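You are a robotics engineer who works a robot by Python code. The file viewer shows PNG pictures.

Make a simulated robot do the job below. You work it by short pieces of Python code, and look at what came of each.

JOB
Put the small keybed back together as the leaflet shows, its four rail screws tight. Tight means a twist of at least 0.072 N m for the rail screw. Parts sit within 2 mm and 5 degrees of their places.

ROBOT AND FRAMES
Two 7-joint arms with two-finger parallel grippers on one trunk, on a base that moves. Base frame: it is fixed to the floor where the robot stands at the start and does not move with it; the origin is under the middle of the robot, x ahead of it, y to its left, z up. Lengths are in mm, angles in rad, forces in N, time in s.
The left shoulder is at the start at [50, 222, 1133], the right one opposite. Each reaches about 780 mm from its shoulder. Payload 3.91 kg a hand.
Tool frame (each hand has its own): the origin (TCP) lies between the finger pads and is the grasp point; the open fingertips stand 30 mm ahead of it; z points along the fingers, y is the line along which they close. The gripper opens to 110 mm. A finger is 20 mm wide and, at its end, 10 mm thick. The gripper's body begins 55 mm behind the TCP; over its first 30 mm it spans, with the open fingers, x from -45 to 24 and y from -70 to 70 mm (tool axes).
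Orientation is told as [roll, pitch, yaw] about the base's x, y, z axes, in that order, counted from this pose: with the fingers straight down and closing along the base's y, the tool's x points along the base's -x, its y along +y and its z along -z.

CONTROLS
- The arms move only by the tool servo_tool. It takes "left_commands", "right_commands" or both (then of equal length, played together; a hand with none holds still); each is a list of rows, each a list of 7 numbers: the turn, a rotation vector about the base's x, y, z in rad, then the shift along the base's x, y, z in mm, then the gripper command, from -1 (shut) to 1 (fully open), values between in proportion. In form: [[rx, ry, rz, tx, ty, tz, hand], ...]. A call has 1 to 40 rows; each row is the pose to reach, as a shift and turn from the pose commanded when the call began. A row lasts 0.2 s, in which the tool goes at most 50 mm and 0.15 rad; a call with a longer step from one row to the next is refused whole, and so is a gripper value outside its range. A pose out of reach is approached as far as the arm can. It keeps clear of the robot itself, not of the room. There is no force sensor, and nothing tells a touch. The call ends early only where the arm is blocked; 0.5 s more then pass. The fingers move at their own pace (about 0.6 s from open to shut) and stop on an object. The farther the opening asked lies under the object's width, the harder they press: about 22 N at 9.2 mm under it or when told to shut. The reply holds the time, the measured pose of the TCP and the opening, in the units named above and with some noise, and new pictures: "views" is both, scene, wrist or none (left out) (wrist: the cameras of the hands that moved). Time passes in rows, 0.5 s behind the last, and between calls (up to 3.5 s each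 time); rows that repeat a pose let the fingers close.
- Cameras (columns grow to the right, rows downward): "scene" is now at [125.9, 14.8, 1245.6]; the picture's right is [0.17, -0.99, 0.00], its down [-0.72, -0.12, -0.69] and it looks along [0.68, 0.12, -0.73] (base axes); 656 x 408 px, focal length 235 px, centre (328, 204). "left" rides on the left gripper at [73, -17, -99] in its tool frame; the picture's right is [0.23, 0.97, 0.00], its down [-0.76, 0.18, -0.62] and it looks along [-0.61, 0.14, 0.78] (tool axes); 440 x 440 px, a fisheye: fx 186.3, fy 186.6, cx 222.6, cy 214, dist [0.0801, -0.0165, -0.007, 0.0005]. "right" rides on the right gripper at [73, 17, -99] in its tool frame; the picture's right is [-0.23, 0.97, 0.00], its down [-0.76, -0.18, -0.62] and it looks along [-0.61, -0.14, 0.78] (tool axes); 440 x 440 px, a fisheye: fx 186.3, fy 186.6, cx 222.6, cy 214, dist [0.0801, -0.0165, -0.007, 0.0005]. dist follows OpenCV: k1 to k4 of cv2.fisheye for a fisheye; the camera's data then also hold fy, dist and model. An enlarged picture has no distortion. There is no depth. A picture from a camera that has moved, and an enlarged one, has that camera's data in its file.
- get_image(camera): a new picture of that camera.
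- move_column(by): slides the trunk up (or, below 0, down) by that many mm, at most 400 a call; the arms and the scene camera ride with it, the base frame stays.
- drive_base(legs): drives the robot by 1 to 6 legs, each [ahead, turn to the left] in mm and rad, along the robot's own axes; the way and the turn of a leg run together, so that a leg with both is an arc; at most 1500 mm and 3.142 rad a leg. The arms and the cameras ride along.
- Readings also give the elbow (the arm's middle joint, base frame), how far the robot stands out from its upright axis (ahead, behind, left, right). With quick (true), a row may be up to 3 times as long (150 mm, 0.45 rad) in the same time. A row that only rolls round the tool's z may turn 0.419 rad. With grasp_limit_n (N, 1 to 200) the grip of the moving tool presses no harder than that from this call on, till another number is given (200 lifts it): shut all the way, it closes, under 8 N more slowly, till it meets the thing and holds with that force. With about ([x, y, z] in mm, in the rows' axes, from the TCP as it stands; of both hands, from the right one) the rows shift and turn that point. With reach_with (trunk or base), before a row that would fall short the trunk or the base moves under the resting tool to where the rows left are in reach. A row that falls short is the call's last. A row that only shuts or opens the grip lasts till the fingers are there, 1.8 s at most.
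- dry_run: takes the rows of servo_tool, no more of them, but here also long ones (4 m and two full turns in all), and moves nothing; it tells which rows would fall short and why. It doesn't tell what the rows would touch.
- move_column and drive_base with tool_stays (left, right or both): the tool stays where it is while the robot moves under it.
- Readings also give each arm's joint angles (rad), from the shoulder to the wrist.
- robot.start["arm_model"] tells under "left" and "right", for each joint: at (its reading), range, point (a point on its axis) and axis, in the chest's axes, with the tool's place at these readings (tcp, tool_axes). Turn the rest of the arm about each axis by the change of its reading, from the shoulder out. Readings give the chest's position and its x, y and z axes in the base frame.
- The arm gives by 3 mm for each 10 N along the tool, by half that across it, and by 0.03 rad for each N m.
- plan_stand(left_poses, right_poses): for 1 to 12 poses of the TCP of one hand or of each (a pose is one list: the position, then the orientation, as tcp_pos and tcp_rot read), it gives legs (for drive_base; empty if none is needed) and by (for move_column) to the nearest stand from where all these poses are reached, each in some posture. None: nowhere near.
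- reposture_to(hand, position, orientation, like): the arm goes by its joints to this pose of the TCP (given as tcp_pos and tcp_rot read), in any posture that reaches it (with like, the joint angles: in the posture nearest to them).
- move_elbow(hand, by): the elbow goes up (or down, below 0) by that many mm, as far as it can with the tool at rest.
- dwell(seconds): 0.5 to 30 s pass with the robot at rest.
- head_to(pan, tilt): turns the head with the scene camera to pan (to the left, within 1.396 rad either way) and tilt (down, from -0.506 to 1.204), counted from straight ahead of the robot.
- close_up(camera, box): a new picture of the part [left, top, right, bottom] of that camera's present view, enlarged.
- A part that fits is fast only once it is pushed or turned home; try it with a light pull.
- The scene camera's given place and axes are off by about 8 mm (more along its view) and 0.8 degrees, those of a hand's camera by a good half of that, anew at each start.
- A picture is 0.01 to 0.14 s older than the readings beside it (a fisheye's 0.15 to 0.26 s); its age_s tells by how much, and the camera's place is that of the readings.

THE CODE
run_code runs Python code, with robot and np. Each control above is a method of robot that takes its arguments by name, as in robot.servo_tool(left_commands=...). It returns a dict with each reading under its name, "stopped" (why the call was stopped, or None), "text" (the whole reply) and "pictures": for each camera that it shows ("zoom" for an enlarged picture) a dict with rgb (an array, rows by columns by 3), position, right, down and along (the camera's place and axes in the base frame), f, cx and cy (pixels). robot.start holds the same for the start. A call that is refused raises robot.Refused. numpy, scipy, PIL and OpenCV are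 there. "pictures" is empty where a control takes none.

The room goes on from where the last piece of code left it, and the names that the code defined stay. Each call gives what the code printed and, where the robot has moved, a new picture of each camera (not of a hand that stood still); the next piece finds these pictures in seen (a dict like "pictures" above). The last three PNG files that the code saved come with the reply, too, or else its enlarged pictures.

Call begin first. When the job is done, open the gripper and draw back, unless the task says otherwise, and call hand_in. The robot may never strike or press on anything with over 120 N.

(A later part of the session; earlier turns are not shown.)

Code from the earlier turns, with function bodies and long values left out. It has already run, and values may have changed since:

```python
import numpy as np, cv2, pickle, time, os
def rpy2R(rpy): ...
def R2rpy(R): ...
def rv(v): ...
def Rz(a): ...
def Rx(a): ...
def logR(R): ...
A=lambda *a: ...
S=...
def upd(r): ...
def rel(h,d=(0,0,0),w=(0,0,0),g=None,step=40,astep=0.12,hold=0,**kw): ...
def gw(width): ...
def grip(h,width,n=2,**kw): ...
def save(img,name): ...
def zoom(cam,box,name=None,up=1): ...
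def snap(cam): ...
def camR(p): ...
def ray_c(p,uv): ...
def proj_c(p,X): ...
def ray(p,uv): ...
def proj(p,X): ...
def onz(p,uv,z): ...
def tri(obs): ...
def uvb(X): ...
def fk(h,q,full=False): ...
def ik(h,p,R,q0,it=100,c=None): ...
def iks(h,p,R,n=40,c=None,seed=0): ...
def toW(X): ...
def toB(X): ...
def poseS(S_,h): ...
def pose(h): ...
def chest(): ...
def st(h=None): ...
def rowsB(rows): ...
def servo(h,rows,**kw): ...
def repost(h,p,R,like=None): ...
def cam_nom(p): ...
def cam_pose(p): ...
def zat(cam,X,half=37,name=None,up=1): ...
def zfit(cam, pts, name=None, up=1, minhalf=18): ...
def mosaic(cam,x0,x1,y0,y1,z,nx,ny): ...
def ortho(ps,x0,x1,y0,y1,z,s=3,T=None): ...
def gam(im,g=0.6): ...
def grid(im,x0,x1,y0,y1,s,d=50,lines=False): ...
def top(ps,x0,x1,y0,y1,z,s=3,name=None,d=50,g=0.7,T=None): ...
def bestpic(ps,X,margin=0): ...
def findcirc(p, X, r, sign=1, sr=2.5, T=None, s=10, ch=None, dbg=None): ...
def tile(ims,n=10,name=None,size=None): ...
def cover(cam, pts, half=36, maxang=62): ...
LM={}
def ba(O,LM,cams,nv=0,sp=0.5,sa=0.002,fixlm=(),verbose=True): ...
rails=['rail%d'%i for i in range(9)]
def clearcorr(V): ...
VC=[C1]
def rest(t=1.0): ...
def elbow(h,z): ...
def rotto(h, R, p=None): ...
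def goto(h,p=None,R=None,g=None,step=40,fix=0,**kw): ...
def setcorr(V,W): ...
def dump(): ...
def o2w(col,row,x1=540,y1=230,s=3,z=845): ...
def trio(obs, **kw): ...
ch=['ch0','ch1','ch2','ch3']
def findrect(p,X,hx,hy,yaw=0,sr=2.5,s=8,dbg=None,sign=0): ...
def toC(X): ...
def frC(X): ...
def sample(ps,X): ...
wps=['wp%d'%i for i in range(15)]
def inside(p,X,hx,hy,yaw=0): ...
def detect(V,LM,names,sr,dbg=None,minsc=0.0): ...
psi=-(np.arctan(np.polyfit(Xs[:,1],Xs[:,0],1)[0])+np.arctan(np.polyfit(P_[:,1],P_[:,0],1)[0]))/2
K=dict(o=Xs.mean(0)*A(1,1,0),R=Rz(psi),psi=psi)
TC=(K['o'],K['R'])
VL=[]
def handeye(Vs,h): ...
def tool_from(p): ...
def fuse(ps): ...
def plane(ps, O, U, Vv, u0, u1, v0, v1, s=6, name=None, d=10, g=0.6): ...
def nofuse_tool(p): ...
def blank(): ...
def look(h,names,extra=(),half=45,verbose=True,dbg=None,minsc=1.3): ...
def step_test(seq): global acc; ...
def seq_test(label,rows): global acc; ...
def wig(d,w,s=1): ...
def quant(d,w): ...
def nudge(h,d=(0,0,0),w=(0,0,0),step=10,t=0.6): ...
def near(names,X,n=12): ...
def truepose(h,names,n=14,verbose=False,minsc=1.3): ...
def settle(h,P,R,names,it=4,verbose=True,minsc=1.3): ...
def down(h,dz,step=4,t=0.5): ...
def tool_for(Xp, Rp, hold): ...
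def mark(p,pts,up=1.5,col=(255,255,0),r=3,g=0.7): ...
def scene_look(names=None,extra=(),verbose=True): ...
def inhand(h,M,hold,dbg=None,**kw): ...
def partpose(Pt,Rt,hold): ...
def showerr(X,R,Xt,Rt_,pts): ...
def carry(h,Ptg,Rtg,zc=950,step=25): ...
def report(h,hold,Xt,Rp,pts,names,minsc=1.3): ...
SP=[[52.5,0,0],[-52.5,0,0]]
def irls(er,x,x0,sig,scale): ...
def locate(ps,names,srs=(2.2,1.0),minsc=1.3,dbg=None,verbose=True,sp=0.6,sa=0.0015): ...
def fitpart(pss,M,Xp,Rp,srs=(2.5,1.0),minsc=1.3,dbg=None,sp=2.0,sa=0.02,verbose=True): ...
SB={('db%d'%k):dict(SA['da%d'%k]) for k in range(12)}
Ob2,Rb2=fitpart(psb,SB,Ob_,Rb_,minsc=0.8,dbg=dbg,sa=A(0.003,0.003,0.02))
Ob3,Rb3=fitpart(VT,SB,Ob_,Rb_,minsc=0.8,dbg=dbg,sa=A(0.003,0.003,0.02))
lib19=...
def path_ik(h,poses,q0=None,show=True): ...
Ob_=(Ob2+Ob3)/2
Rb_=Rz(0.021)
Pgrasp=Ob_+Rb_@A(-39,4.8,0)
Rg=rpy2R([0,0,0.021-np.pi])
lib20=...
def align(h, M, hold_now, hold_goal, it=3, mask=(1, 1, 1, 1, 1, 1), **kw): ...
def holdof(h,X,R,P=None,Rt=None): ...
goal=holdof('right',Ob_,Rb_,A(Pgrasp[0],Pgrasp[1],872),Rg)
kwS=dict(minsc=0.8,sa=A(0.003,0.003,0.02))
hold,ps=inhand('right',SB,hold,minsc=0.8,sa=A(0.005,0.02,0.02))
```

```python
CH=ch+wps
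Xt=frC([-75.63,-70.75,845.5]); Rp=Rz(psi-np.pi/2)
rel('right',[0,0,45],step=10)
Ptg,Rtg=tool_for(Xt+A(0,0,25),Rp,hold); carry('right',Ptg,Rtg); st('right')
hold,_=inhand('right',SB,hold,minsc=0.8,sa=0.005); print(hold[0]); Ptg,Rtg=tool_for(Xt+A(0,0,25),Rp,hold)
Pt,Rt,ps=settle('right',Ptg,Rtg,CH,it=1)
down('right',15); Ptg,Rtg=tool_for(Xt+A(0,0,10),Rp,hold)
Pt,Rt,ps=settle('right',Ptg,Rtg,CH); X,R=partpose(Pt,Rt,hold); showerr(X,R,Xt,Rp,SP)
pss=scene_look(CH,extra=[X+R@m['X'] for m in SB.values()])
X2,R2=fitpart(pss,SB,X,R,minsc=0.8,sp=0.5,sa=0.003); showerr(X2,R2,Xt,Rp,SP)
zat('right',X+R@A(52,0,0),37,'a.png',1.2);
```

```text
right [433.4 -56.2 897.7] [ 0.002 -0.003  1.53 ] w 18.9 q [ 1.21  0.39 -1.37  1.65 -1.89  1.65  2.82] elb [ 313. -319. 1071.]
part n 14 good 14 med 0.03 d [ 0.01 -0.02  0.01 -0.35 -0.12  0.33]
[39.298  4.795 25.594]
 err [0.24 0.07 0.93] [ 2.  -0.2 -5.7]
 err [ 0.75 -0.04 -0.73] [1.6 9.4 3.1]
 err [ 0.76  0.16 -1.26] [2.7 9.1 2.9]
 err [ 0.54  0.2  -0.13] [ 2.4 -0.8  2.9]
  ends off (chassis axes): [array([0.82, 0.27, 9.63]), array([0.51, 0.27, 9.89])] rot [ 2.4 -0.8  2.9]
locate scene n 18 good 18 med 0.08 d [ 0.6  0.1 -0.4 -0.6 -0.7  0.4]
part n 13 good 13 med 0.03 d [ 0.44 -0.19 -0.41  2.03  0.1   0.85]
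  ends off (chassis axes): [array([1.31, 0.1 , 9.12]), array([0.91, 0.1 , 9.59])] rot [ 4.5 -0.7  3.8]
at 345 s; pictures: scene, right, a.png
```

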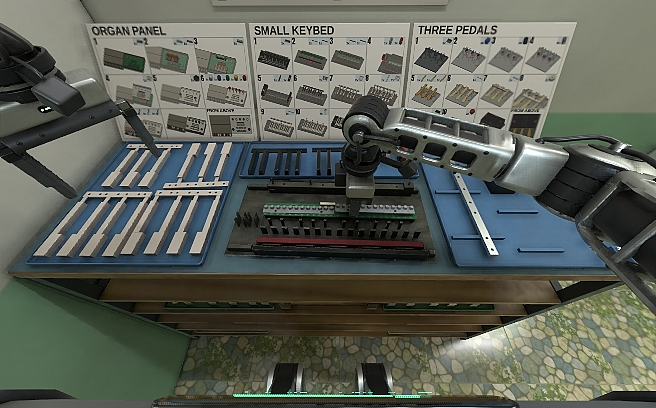

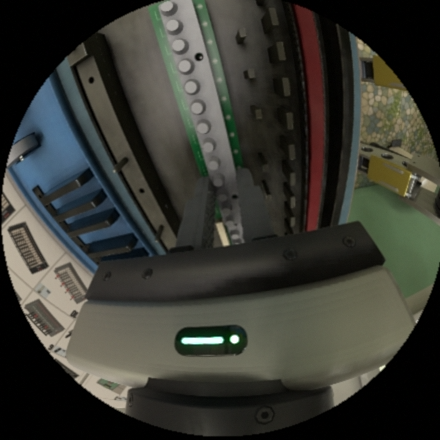

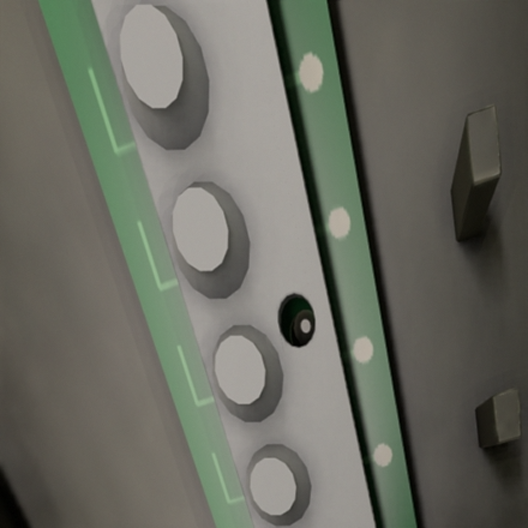

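```python
nudge('right',[-1,0,0]); X,R,ps=report('right',hold,Xt,Rp,SP,CH)
down('right',X[2]-Xt[2]-1.0,step=1.5)
hold,_=inhand('right',SB,hold,minsc=0.8,sa=0.005); X,R,ps=report('right',hold,Xt,Rp,SP,CH)
grip('right',25,n=3); rest(); rel('right',[0,0,20],step=5); rel('right',[0,0,30],step=20); rest()
ex=[Xt+Rp@m['X'] for m in SB.values()]
pss=scene_look(CH,extra=ex); ps=look('right',wps[7:]+ch,extra=ex)
X2,R2=fitpart([pss,ps],SB,Xt,Rp,minsc=0.8,sa=0.01); showerr(X2,R2,Xt,Rp,SP)
top(pss,-100,-40,-180,180,845.5,3.6,'a.png',d=20,T=TC);
```

```text
ends off (chassis axes): [array([-0.77,  0.28,  9.62]), array([-1.06,  0.28,  9.89])] rot [2.6 0.3 2.8]
part n 15 good 15 med 0.03 d [ 0.01  0.   -0.01 -0.18 -0.13 -0.01]
  ends off (chassis axes): [array([-0.46,  0.44,  1.17]), array([-0.72,  0.44,  1.4 ])] rot [ 2.1 -1.1  2.5]
locate scene n 18 good 18 med 0.09 d [ 0.6  0.2 -0.4 -0.6 -0.6  0.4]
locate right n 9 good 9 med 0.07 d [ 0.7  0.2  0.3  0.2 -0.7 -0.2]
part n 30 good 30 med 0.1 d [-0.58  0.39  0.17 -0.66 -3.04  2.46]
  ends off (chassis axes): [array([-0.46,  0.37,  0.2 ]), array([-0.72,  0.37,  0.14])] rot [-0.7 -3.   2.5]
at 353 s; pictures: scene, right, a.png
```

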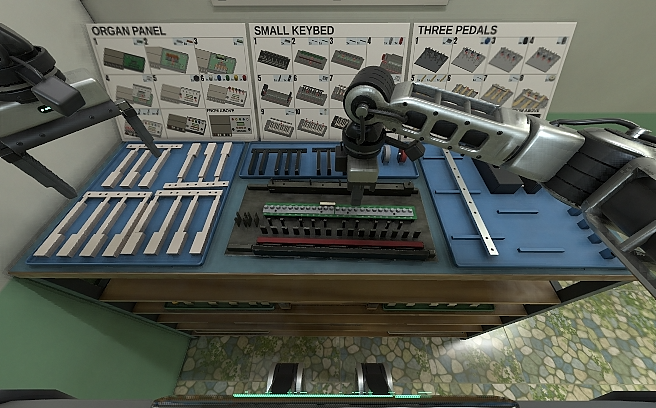

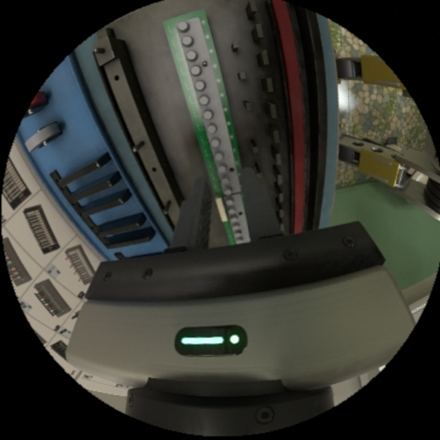

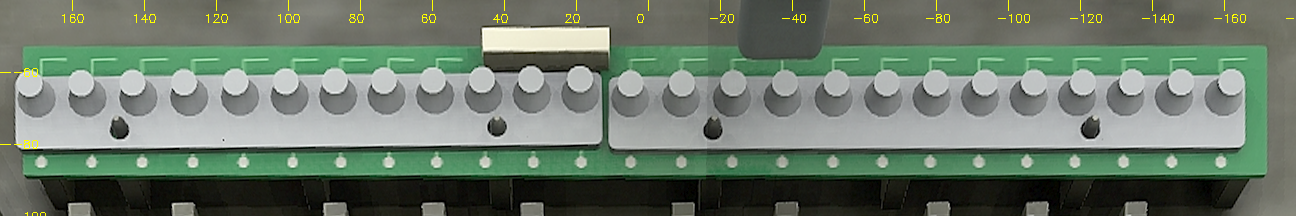

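```python
VW=[]
for p_,rpy in [([560,-200,960],[0,-0.1,-2.3]),([570,-190,960],[0,-0.1,-0.7]),([560,-170,950],[0,-0.2,0.0])]:
    carry('right',A(*p_),rpy2R(rpy),zc=960); grip('right',110); rest(); st('right')
    ps=mosaic('right',585,660,-225,-115,850,1,2); psl=cover('right',[LM[n]['X'] for n in ['ch2','ch3']+rails[:5]],45); locate(ps+psl,ch+rails); VW.append(ps); print(cam_pose(ps[0])[0])
tile([gam(p['rgb'],0.8) for ps in VW for p in ps],3,'a.png');
```

```text
right [ 558.2 -199.2  960.1] [-0.005 -0.1   -2.297] w 110.2 q [ 1.46  0.45 -1.42  1.07 -1.73  1.71 -0.24] elb [ 323. -336. 1143.]
locate right n 8 good 6 med 0.11 d [ 0.6 -0.3 -0.3  0.4 -1.7 -0.1]
[ 624.993 -148.236 1053.541]
right [ 571.5 -190.6  959.8] [ 0.    -0.098 -0.703] w 110.2 q [ 1.49  0.48 -1.49  1.18 -1.75  1.57 -1.76] elb [ 321. -345. 1145.]
locate right n 6 good 6 med 0.09 d [ 0.8  0.3  0.1  0.3 -0.3 -1.7]
[ 519.059 -125.781 1053.236]
right [ 558.6 -168.3  951. ] [ 0.003 -0.2   -0.004] w 110.2 q [ 1.47  0.56 -1.51  1.38 -1.8   1.43 -2.31] elb [ 311. -367. 1140.]
locate right n 8 good 7 med 0.17 d [ 0.7 -0.3  0.2 -0.1 -0.3 -1.9]
[ 469.631 -153.539 1036.356]
at 372 s; pictures: scene, right, a.png
```

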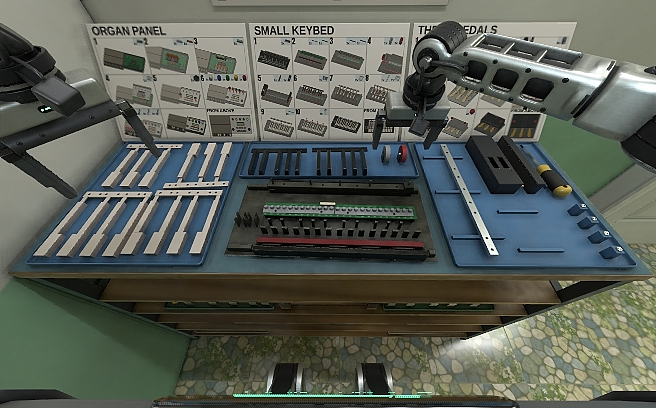

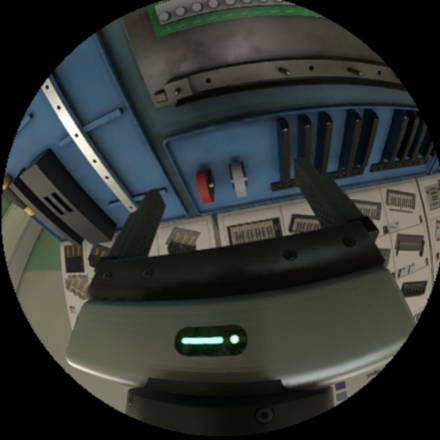

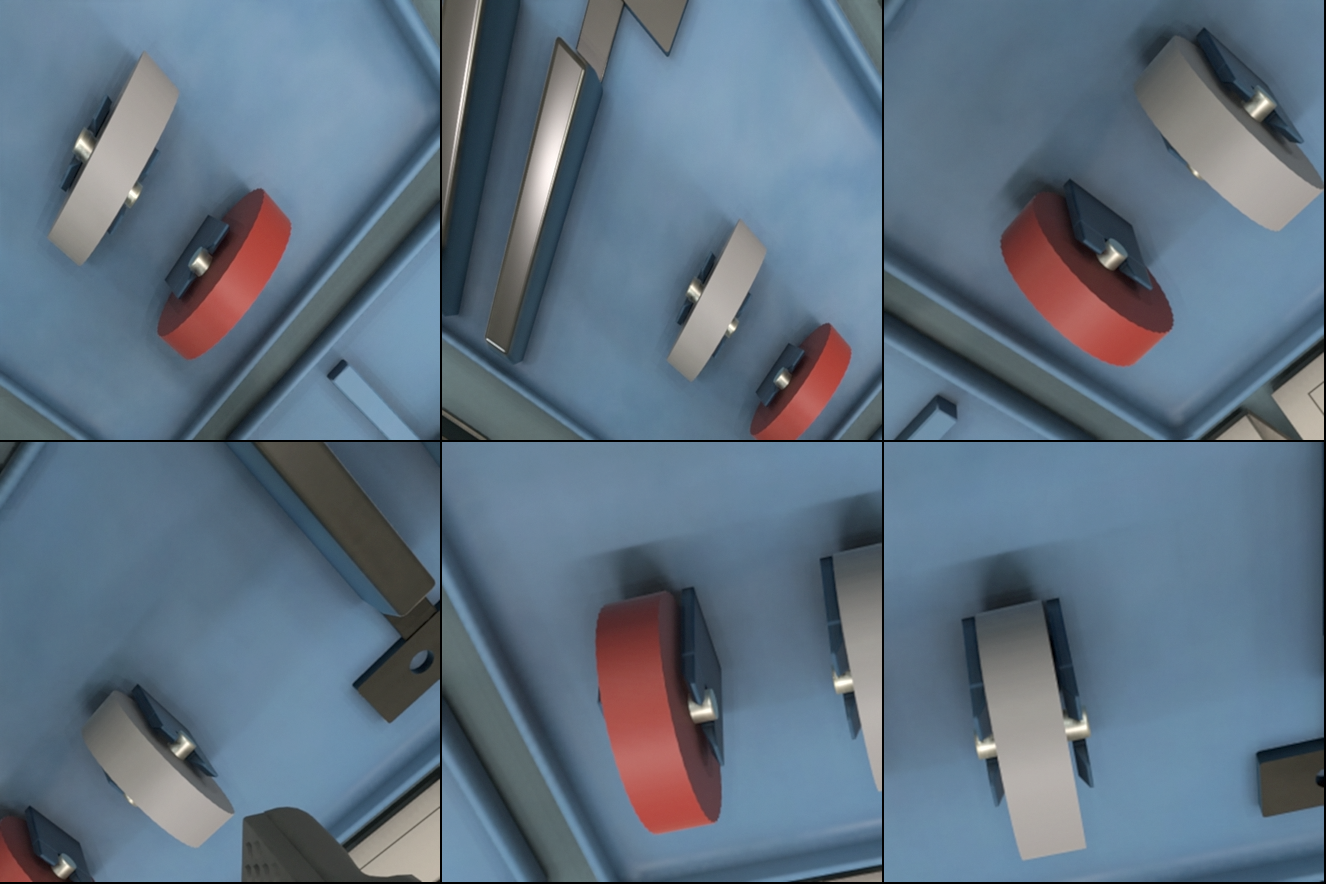

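```python
tile([top(ps,590,660,-215,-125,852,5,d=10,g=0.8) for ps in VW],3,'a.png')
ims=[plane(VC[i],frC([0,184.5,0]),K['R'][:,0],[0,0,1],-120,-80,822,872,8,d=5) for i in [2,4]]+[plane(VL[i],frC([0,184.5,0]),K['R'][:,0],[0,0,1],-120,-80,822,872,8,d=5) for i in [0,7]]
tile(ims,4,'b.png')
goto('right',[440,-300,1020],rpy2R([0,0,-0.8]))
VF=[]
for p_,rpy in [([480,175,960],[0,0,0]),([440,170,950],[0,0,1.57]),([340,180,950],[0,0,3.0])]:
    carry('left',A(*p_),rpy2R(rpy),zc=980); st('left')
    ps=[zfit('left',[frC([x,y,z]) for x in(-115,-85) for y in(178,240) for z in(827,865)])]; psl=cover('left',[LM[n]['X'] for n in ch[:2]+wps[:6]],45); locate(ps+psl,CH); VF.append(ps); print(toC(cam_pose(ps[0])[0]))
tile([top(ps,-120,-80,175,240,853.5,7,d=5,g=0.6,T=TC) for ps in VF],3,'c.png');
```

```text
left [480.3 173.7 963.4] [-0.001 -0.001 -0.002] w 110.0 q [ 1.56  0.69 -1.6   1.62 -1.58  1.53 -2.21] elb [ 294.  395. 1162.]
locate left n 14 good 14 med 0.06 d [ 0.8 -0.  -0.6 -0.2 -2.2  0.2]
[-103.409  181.885 1054.435]
left [441.  168.9 950.2] [0.002 0.007 1.569] w 110.0 q [ 1.52  0.75 -1.58  1.8  -1.62  1.52 -0.52] elb [ 283.  409. 1151.]
locate left n 8 good 8 med 0.11 d [ 0.1 -0.  -0.2 -0.5 -0.5 -0.4]
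[ -52.903  122.71  1042.103]
left [342.2 179.7 947.2] [0.003 0.005 2.998] w 110.0 q [ 1.46  0.95 -1.56  2.23 -1.67  1.55  1.14] elb [ 240.  449. 1147.]
locate left n 10 good 10 med 0.05 d [ 0.  -0.2  0.1 -0.2 -0.  -1.3]
[ -98.778  209.84  1040.089]
at 389 s; pictures: scene, right, left, a.png, b.png, c.png
```

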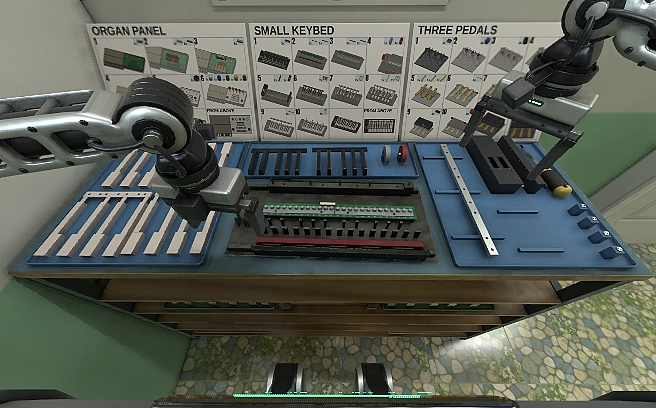

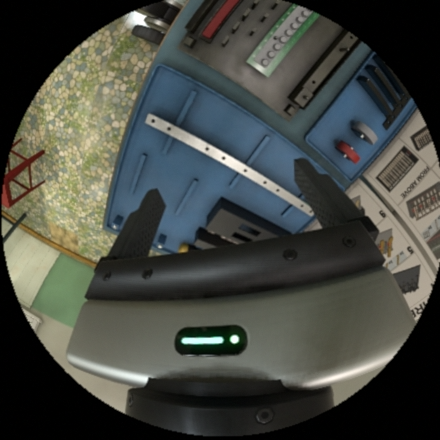

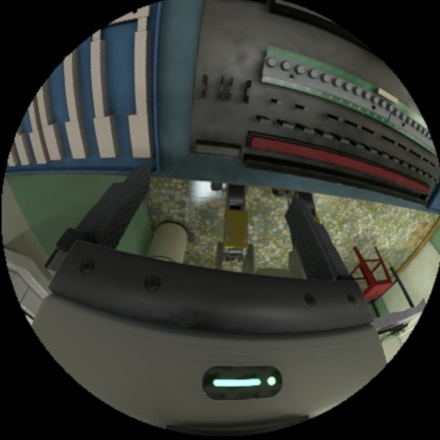

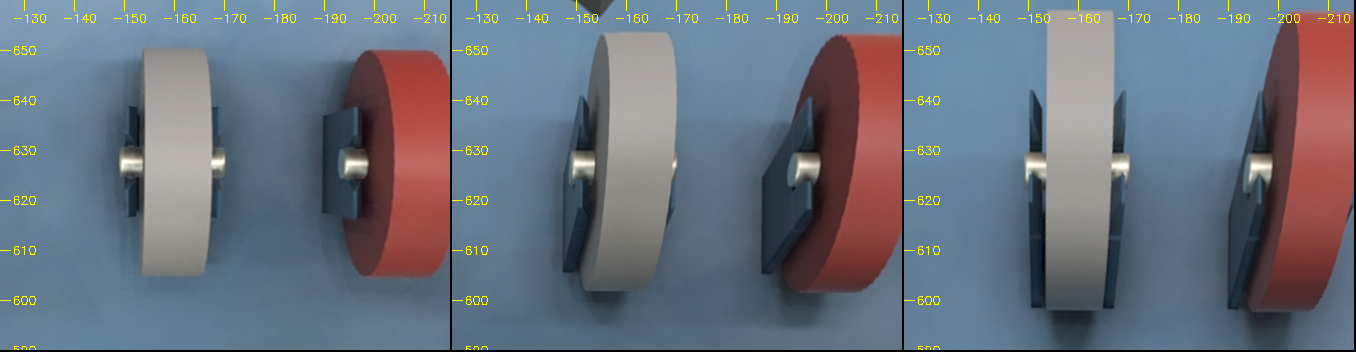

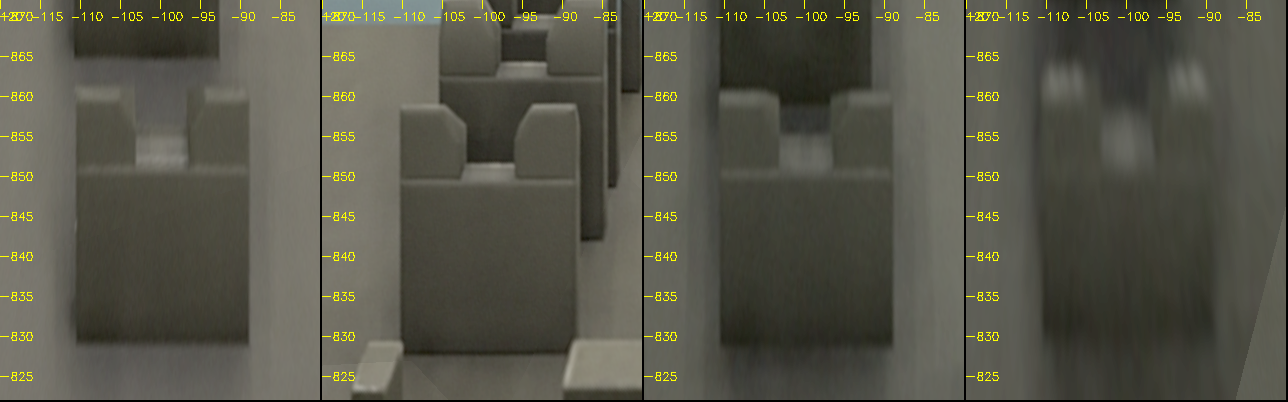

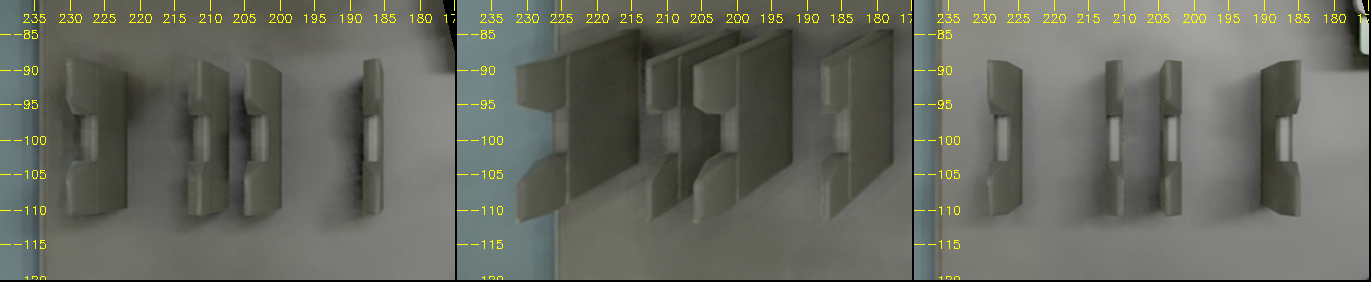

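```python
rel('left',[0,0,100]); goto('left',[330,240,1080],rpy2R([0,0,0.8])); goto('right',[400,-280,1050],rpy2R([0,0,-0.5])); st(); print(S['stands out'])
r=upd(robot.drive_base(legs=[[0,0.3]])); rest(); print(S['robot x, y, heading'],chest()); st()
upd(robot.head_to(pan=-0.3,tilt=0.9)); rest()
pss=cover('scene',[LM[n]['X'] for n in CH+rails],37); locate(pss,CH+rails,srs=(5,1.5),minsc=1.1,sp=3,sa=0.005)
ps=cover('right',[LM[n]['X'] for n in CH+rails],45); locate(ps,CH+rails,srs=(5,1.5),sp=3,sa=0.005); blank()
```

```text
left [ 331.   238.9 1080.5] [-0.005 -0.004  0.798] w 110.0 q [ 1.57  1.12 -1.18  2.22 -1.33  1.88 -1.2 ] elb [ 197.  482. 1173.]
right [ 399.6 -279.7 1049.6] [-0.003  0.001 -0.504] w 110.2 q [ 1.57  1.09 -1.32  1.95 -1.48  1.8  -1.78] elb [ 199. -478. 1175.]
[449.0, 293.0, 547.0, 545.0]
[71.2, -67.2, 0.483] (array([   0.436,   -0.388, 1168.8  ]), array([[ 0.956, -0.293,  0.   ],
       [ 0.293,  0.956,  0.   ],
       [ 0.   ,  0.   ,  1.   ]]))
left [ 244.   326.6 1080.5] [-0.008 -0.005  1.097] w 110.0 q [ 1.57  1.12 -1.18  2.22 -1.33  1.88 -1.2 ] elb [  46.  516. 1177.]
right [ 464.7 -149.2 1050.4] [-0.004  0.    -0.202] w 110.2 q [ 1.57  1.09 -1.32  1.95 -1.48  1.8  -1.78] elb [ 335. -394. 1172.]
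locate scene n 28 good 22 med 0.16 d [ 1.1  0.2 -0.1  0.1  0.6 -0.7]
locate right n 23 good 20 med 0.12 d [ 0.7  0.6  0.1  0.   0.7 -1.8]
at 400 s; pictures: scene, right, left
```

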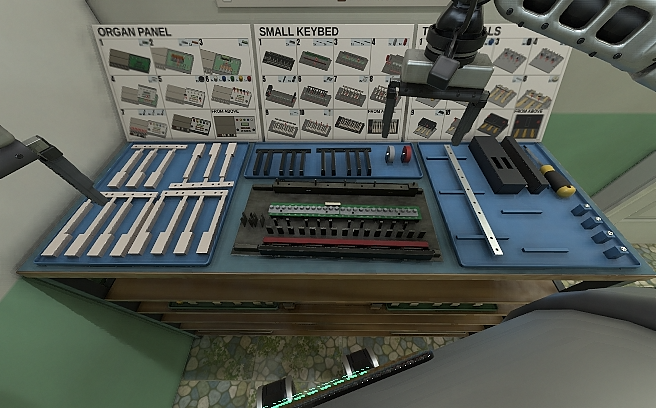

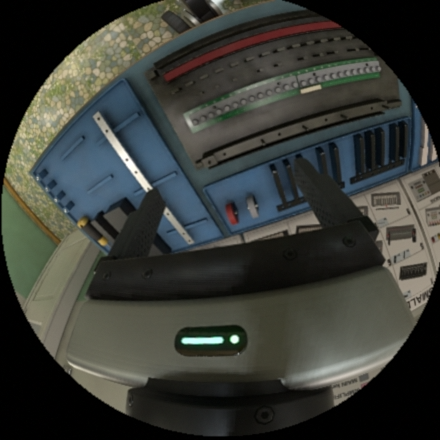

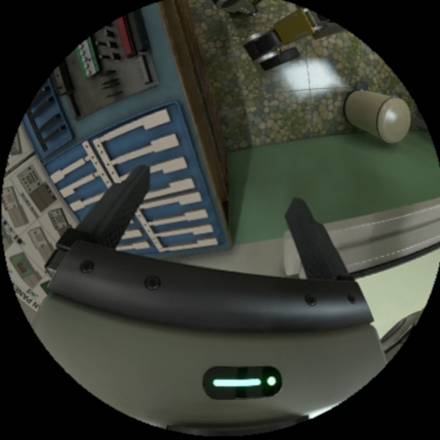

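```python
goto('right',[400,-170,1100],rpy2R([0,0,0.3])); st('right')
q=np.array(S['right_joint angles']); q2=q+A(0,0,0,0,np.pi,-2*q[5],np.pi); print(q2)
try:
    repost('right',[400,-170,1100],rpy2R([0,0,0.3]),like=q2)
except robot.Refused as e: print(e)
st('right')
Rw=rpy2R([0,0,np.pi/2])
path_ik('right',[([627,-204,950],Rw),([627,-204,875],Rw),([627,-204,950],Rw),(frC([-99.7,219.5,950]),rpy2R([0,0,psi+np.pi/2])),(frC([-99.7,219.5,875]),rpy2R([0,0,psi+np.pi/2]))]);
```

```text
right [ 399.6 -170.6 1098.9] [ 0.001 -0.006  0.298] w 110.2 q [ 1.65  1.22 -1.2   2.16 -1.29  1.92 -2.14] elb [ 309. -423. 1183.]
[ 1.648  1.215 -1.196  2.159  1.849 -1.92   0.997]
right [ 400.9 -170.1 1100.9] [0.002 0.002 0.298] w 110.2 q [ 1.6   1.21 -1.15  2.15  1.84 -1.94  1.  ] elb [ 310. -422. 1179.]
[ 627 -204  950] [ 1.38  0.85 -1.33  1.13  1.42 -1.6  -1.01] err 0.0 elb [ 372. -340. 1134.]
[ 627 -204  875] [ 1.25  0.82 -1.36  1.06  1.4  -1.44 -1.04] err 0.0001 elb [ 371. -331. 1105.]
[ 627 -204  950] [ 1.38  0.86 -1.33  1.13  1.42 -1.6  -1.01] err 0.0001 elb [ 372. -340. 1134.]
[414. 196. 950.] [ 1.39 -0.01 -1.41  1.26  1.35 -1.66  0.  ] err 0.0 elb [ 386.  -91. 1118.]
[414. 196. 875.] [ 1.27 -0.02 -1.5   1.19  1.26 -1.53 -0.03] err 0.0001 elb [ 376.  -90. 1082.]
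at 407 s; pictures: scene, right
```

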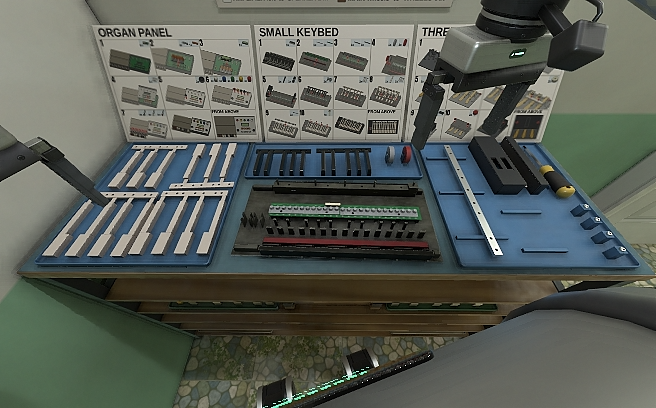

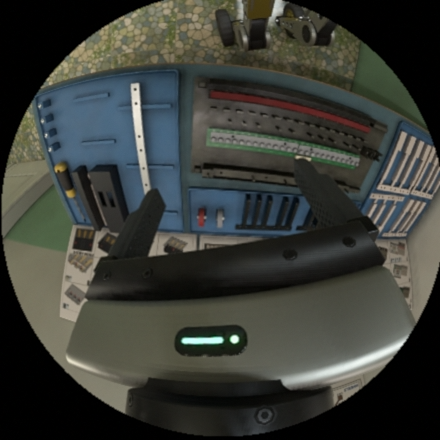

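```python
p=zoom('scene',[80,15,180,150],'a.png',1.5); pl_=p
```

```text
at 407 s; pictures: a.png
```

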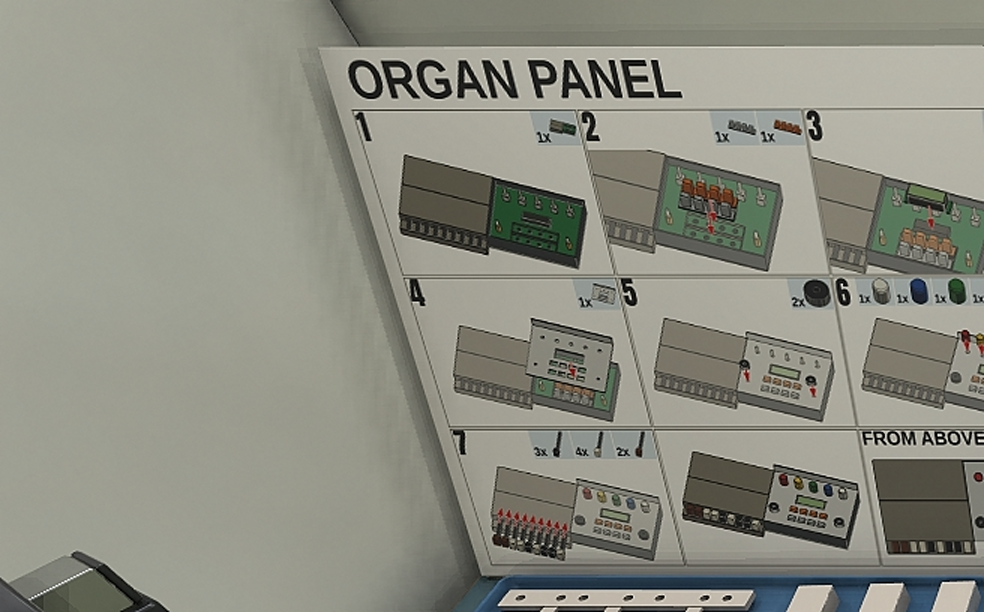

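```python
b=onz(pl_,A(481,574)/1.5,826); o,d=ray(pl_,A(319,47)/1.5); t=o+d*(b[1]-o[1])/d[1]; print(b,t)
print(onz(pl_,A(331,0)/1.5,1100), o+ray(pl_,A(331,0)/1.5)[1]*(645-o[1])/ray(pl_,A(331,0)/1.5)[1][1])
blank()
```

```text
[720.523 641.413 826.   ] [ 873.295  641.413 1085.204]
[ 904.277  641.666 1100.   ] [ 908.463  645.    1099.029]
at 407 s; pictures: none, as the robot has not moved
```

```python
carry('right',A(627.3,-204,912),Rw,zc=980); grip('right',56); rest()
Pt,Rt,ps=settle('right',A(627.3,-204,912),Rw,CH+rails,it=2); st('right')
pw=zat('right',[627,-210,852],37); pw['corr']=ps[0]['corr']
a=plane(pw,[0,-214.4,0],[1,0,0],[0,0,1],597,657,822,882,7,d=5,g=0.8)
b=top(pw,597,657,-230,-170,852,7,d=5,g=0.8)
c=top(VW[0],597,657,-230,-170,852,7,d=5,g=0.8)
tile([a,b,c],3,'a.png'); print(cam_pose(pw)[0])
```

```text
few landmarks 1 1
 err [ 1.27 -0.3  -1.41] [ 1.2 -4.1 -3.1]
few landmarks 1 1
 err [-0.21  0.12 -1.28] [ 2.  -3.6 -3.1]
few landmarks 2 2
 err [ 0.01 -0.15  0.25] [ 2.1 -4.1 -3.4]
right [ 626.2 -205.9  912.2] [-0.003 -0.002  1.567] w 56.0 q [ 1.31  0.85 -1.35  1.12  1.4  -1.52 -1.01] elb [ 371. -339. 1122.]
[ 611.975 -276.574 1013.82 ]
at 416 s; pictures: scene, right, a.png
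```

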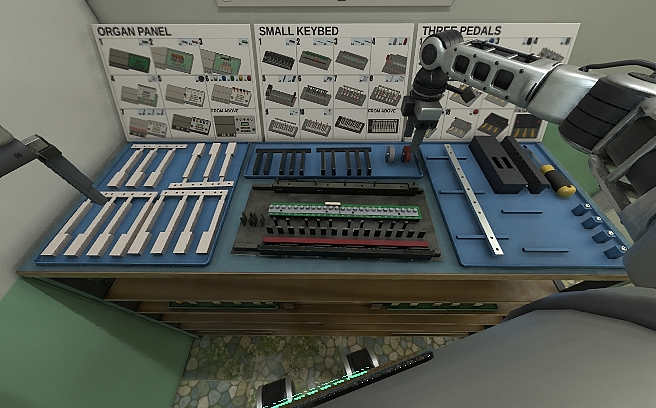

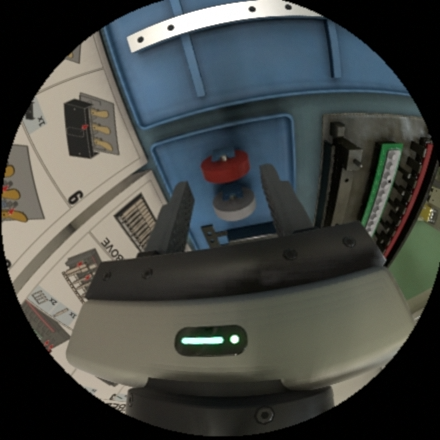

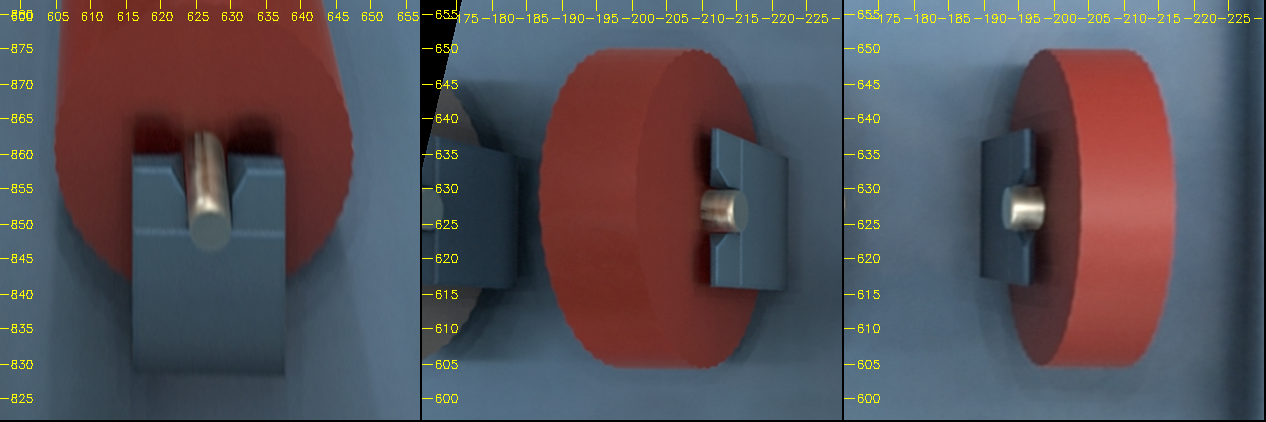

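```python
Xw=A(627.2,-204.3,851.5)
down('right',Pt[2]-874.7,step=5)
Pt,Rt,ps=truepose('right',CH+rails); print(Pt,R2rpy(Rt))
if abs(Pt[1]-Xw[1])>1.5 or abs(Pt[0]-Xw[0])>1.2: nudge('right',(Xw-Pt)*A(1,1,0)); Pt,Rt,ps=truepose('right',CH+rails); print(Pt)
grip('right',0,n=2,grasp_limit_n=15); rest(); st('right')
hold=(Rt.T@(Xw-Pt)*A(1,0,1),Rw.T); print(hold[0])
rel('right',[0,0,20],step=4); rel('right',[0,0,30],step=15); rest()
def wheel_view(h,hold,name):
    p=zat(h,pose(h)[0]+pose(h)[1]@hold[0],45); P,Rt=tool_from(p); X,R=partpose(P,Rt,hold)
    return plane(p,X+R@A(0,-11,0),R[:,0],R[:,2],-30,30,-25,35,7,d=5,g=0.8,name=name)
a=wheel_view('right',hold,None)
Xt=frC([-99.7,219.5,852]); Rp=Rz(psi); WP=[[0,11,0],[0,-11,0]]
Ptg,Rtg=tool_for(Xt+A(0,0,35),Rp,hold); carry('right',Ptg,Rtg,zc=960); st('right')
Pt,Rt,ps=settle('right',Ptg,Rtg,CH); X,R=partpose(Pt,Rt,hold); showerr(X,R,Xt,Rp,WP)
pss=scene_look(CH,extra=[X,Xt])
tile([a,top(pss,-135,-65,185,255,X[2],6,d=5,T=TC)],2,'a.png');
```

```text
few landmarks 1 1
[ 628.013 -204.709  874.488] [-0.003 -0.002  1.567]
right [ 627.  -205.3  875.1] [-0.003 -0.002  1.567] w 44.5 q [ 1.25  0.82 -1.35  1.07  1.39 -1.45 -1.03] elb [ 372. -332. 1103.]
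[-0.363  0.    22.987]
right [415.7 194.9 908.4] [0.002 0.001 1.532] w 44.5 q [ 1.31 -0.01 -1.44  1.24  1.28 -1.61 -0.01] elb [ 385.  -92. 1096.]
few landmarks 3 3
 err [ 0.37 -0.43 -0.45] [ 0.7  2.2 -3.6]
  ends off (chassis axes): [array([ 0.38, -0.4 , 34.56]), array([ 0.3 , -0.4 , 34.54])] rot [ 0.7  2.2 -3.6]
locate scene n 19 good 18 med 0.08 d [ 0.7  0.3 -0.5 -0.7 -0.6  0. ]
at 431 s; pictures: scene, right, a.png
```

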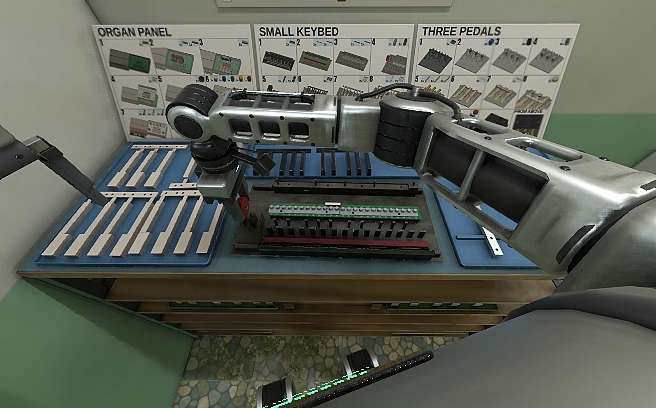

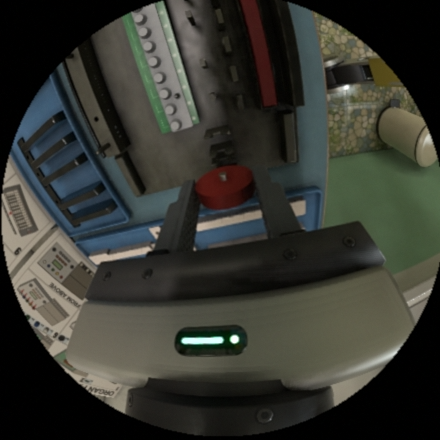

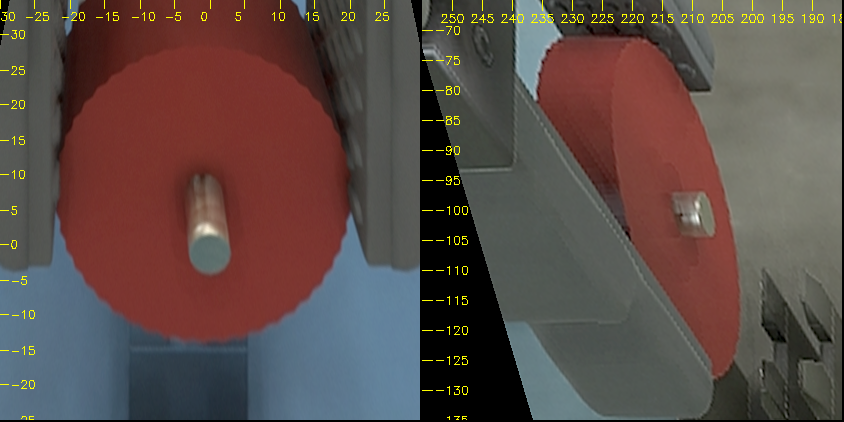

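```python
hold=(hold[0]+A(0,0,1.2),hold[1])
down('right',20,step=2); X,R,ps=report('right',hold,Xt,Rp,WP,CH); a=wheel_view('right',hold,None)
down('right',X[2]-Xt[2]-1,step=2); X,R,ps=report('right',hold,Xt,Rp,WP,CH); b=wheel_view('right',hold,None)
tile([a,b],2,'a.png');
```

```text
few landmarks 3 3
  ends off (chassis axes): [array([ 0.36,  0.03, 13.36]), array([ 0.31,  0.03, 13.37])] rot [-0.4  2.4 -2.5]
  ends off (chassis axes): [array([ 0.43, -0.14,  2.17]), array([ 0.39, -0.14,  2.12])] rot [ 2.2  4.7 -1.6]
at 436 s; pictures: scene, right, a.png
```

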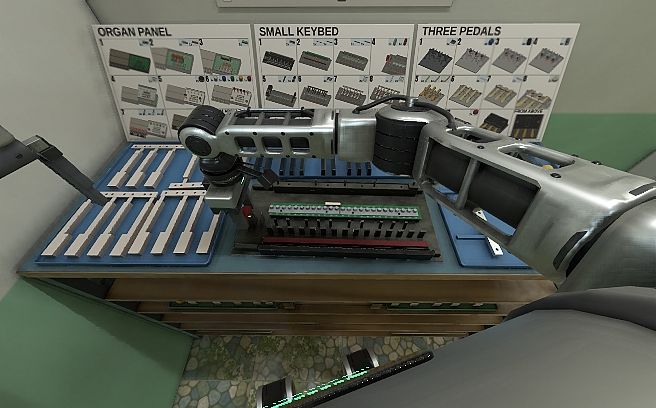

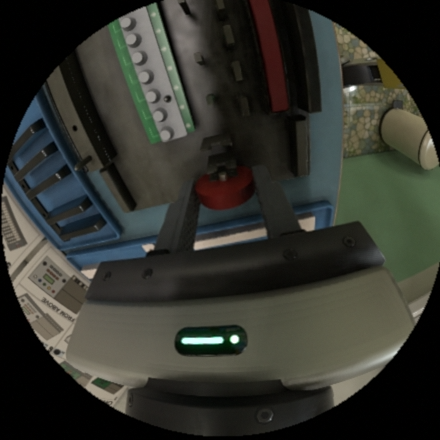

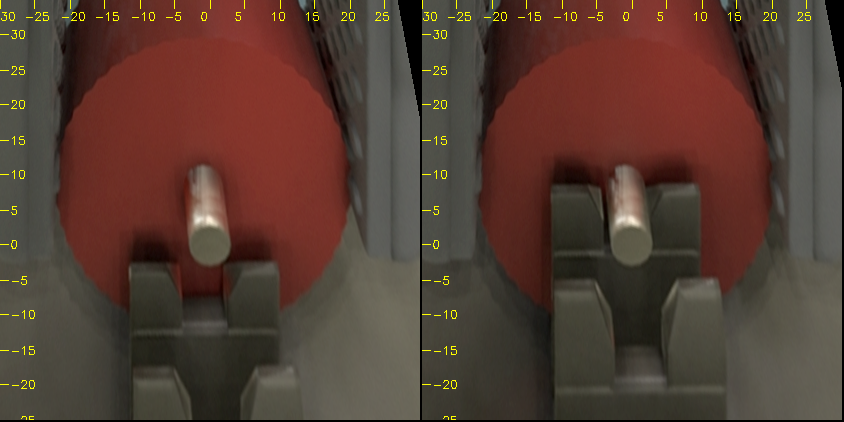

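```python
ims=[]
for i in range(2):
    down('right',2,step=1); X,R,ps=report('right',hold,Xt,Rp,WP,CH); ims.append(wheel_view('right',hold,None))
tile(ims,2,'a.png');
```

```text
ends off (chassis axes): [array([ 0.45, -0.05,  0.17]), array([ 0.38, -0.05,  0.15])] rot [ 0.9  2.5 -3.3]
  ends off (chassis axes): [array([ 0.41, -0.03,  0.2 ]), array([ 0.39, -0.03,  0.18])] rot [ 0.9  5.2 -1.1]
at 438 s; pictures: scene, a.png
```

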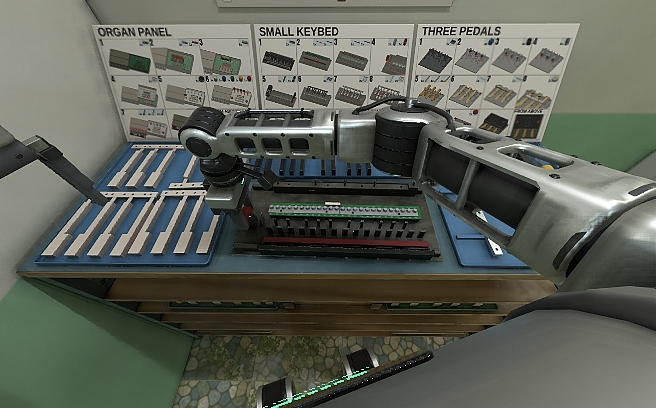

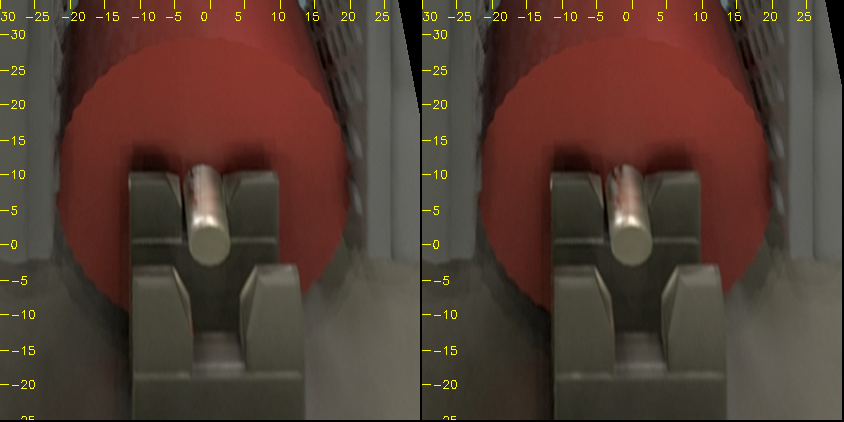

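```python
rel('right',[0,0,2]); grip('right',54,n=3); rest(0.5); rel('right',[0,0,35],step=8)
Xw=A(627.3,-159.9,851.0)
carry('right',A(627.3,-159.9,912),Rw,zc=960)
Pt,Rt,ps=truepose('right',CH+rails); nudge('right',(Xw-Pt)*A(1,1,0),logR(Rw@Rt.T))
Pt,Rt,ps=truepose('right',CH+rails); print(Pt,pose('right')[0])
pw=zat('right',[627,-165,852],37); pw['corr']=ps[0]['corr']
b=top(pw,597,657,-190,-130,852,6,d=5,g=0.8); c=top(VW[0],597,657,-190,-130,852,6,d=5,g=0.8)
tile([b,c],2,'a.png');
```

```text
few landmarks 3 3
few landmarks 3 3
[ 627.125 -159.727  912.061] [ 626.441 -159.646  911.7  ]
at 449 s; pictures: scene, right, a.png
```

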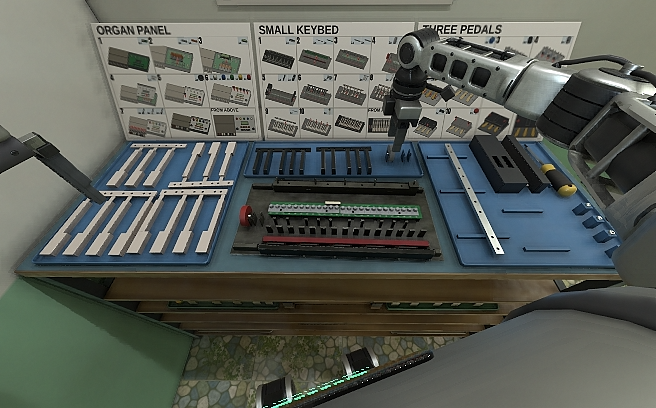

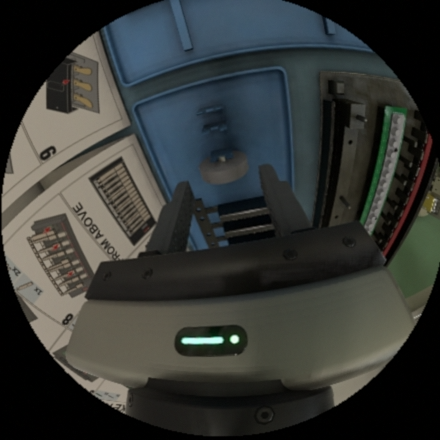

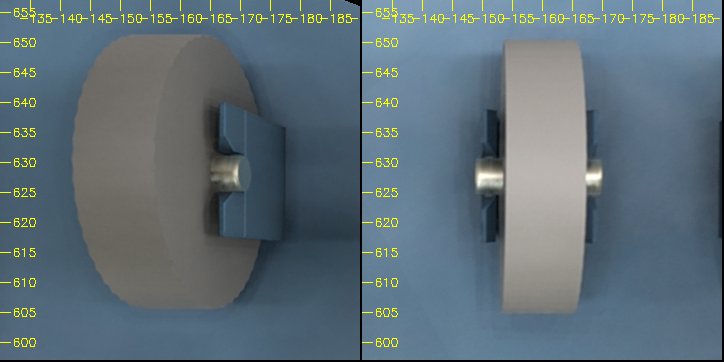

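```python
Xw=A(628.2,-159.5,851.0); nudge('right',[1,0,0])
down('right',Pt[2]-874.7,step=5)
Pt,Rt,ps=truepose('right',CH+rails); print(Pt,R2rpy(Rt))
grip('right',0,n=2,grasp_limit_n=15); rest(); st('right')
hold=(Rt.T@(Xw-Pt)*A(1,0,1),Rw.T); print(hold[0])
rel('right',[0,0,20],step=4); rel('right',[0,0,30],step=15); rest()
a=wheel_view('right',hold,None)
Xt=frC([-99.7,194.9,852.2])
Ptg,Rtg=tool_for(Xt+A(0,0,33),Rp,hold); carry('right',Ptg,Rtg,zc=960); st('right')
Pt,Rt,ps=settle('right',Ptg,Rtg,CH); X,R=partpose(Pt,Rt,hold); showerr(X,R,Xt,Rp,WP)
pss=scene_look(CH,extra=[X,Xt])
tile([a,top(pss,-135,-65,160,230,X[2],6,d=5,T=TC)],2,'a.png');
```

```text
few landmarks 1 1
[ 627.583 -159.93   874.469] [0.002 0.    1.575]
right [ 626.4 -160.5  874.7] [0.003 0.001 1.575] w 44.2 q [ 1.27  0.73 -1.37  1.06  1.38 -1.46 -0.96] elb [ 382. -307. 1099.]
[-0.435 -0.    23.468]
right [414.2 171.1 909.3] [-0.     0.006  1.538] w 44.2 q [ 1.31  0.07 -1.46  1.35  1.3  -1.61  0.02] elb [ 391. -116. 1091.]
 err [ 1.51  0.39 -0.46] [-5.3 -0.8  1.5]
 err [ 0.63 -0.59 -0.53] [-5.6  0.5  0.9]
 err [-0.44  0.22 -0.53] [3.6 0.5 0.9]
  ends off (chassis axes): [array([-0.47,  0.29, 32.51]), array([-0.45,  0.29, 32.43])] rot [3.6 0.5 0.9]
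locate scene n 19 good 18 med 0.09 d [ 0.7  0.5 -0.4 -1.  -0.5  0. ]
at 467 s; pictures: scene, right, a.png
```

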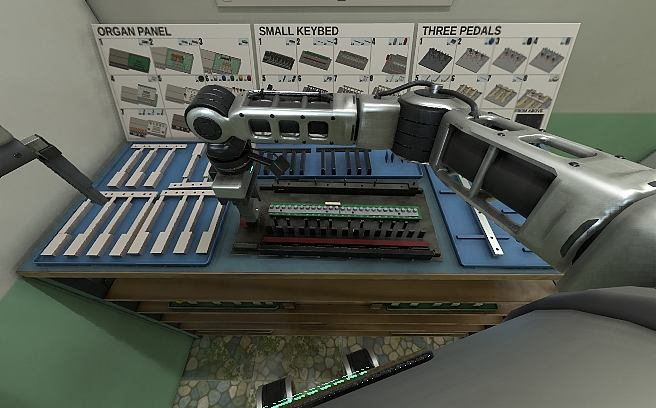

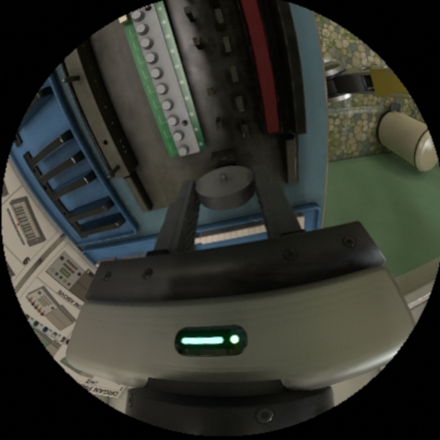

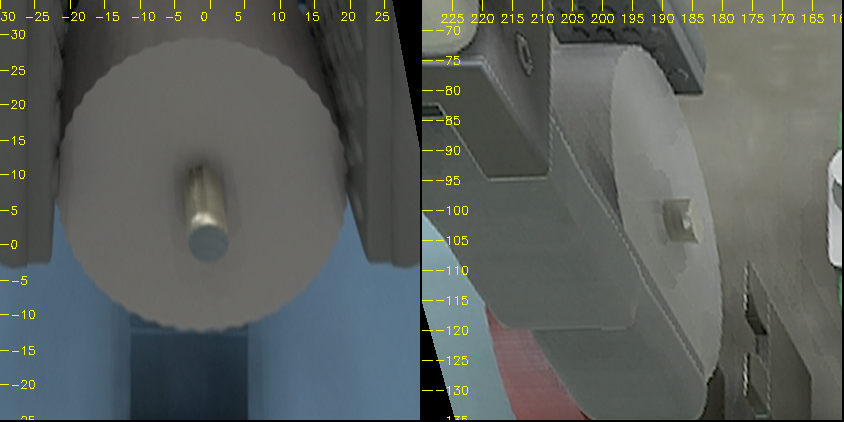

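```python
Xs_=frC([-65-222.5/6,230-270.5/6,X[2]]); p1_=bestpic(pss,Xs_)
pw=zat('right',X,45); pw['corr']=ps[0]['corr']; Xo=X+R@A(-0.3,-11,0.2)
E,res=tri([(p1_,proj(p1_,Xs_)),(pw,proj(pw,Xo))]); print(toC(E),res,toC(X))
hold=(Rt.T@(E+R@A(0,11,0)-Pt),hold[1]); print(hold[0])
Ptg,Rtg=tool_for(Xt+A(0,0,31),Rp,hold); nudge('right',(Ptg-Pt)*A(1,1,0))
down('right',18,step=2); X,R,ps=report('right',hold,Xt,Rp,WP,CH); a=wheel_view('right',hold,'a.png')
```

```text
[-100.073  185.875  881.828] [0.17, 0.17] [-100.159  195.186  884.673]
[-2.114 -0.079 26.28 ]
  ends off (chassis axes): [array([ 0.44,  0.  , 11.76]), array([ 0.47,  0.  , 11.55])] rot [9.4 0.4 1.6]
at 471 s; pictures: scene, right, a.png
```

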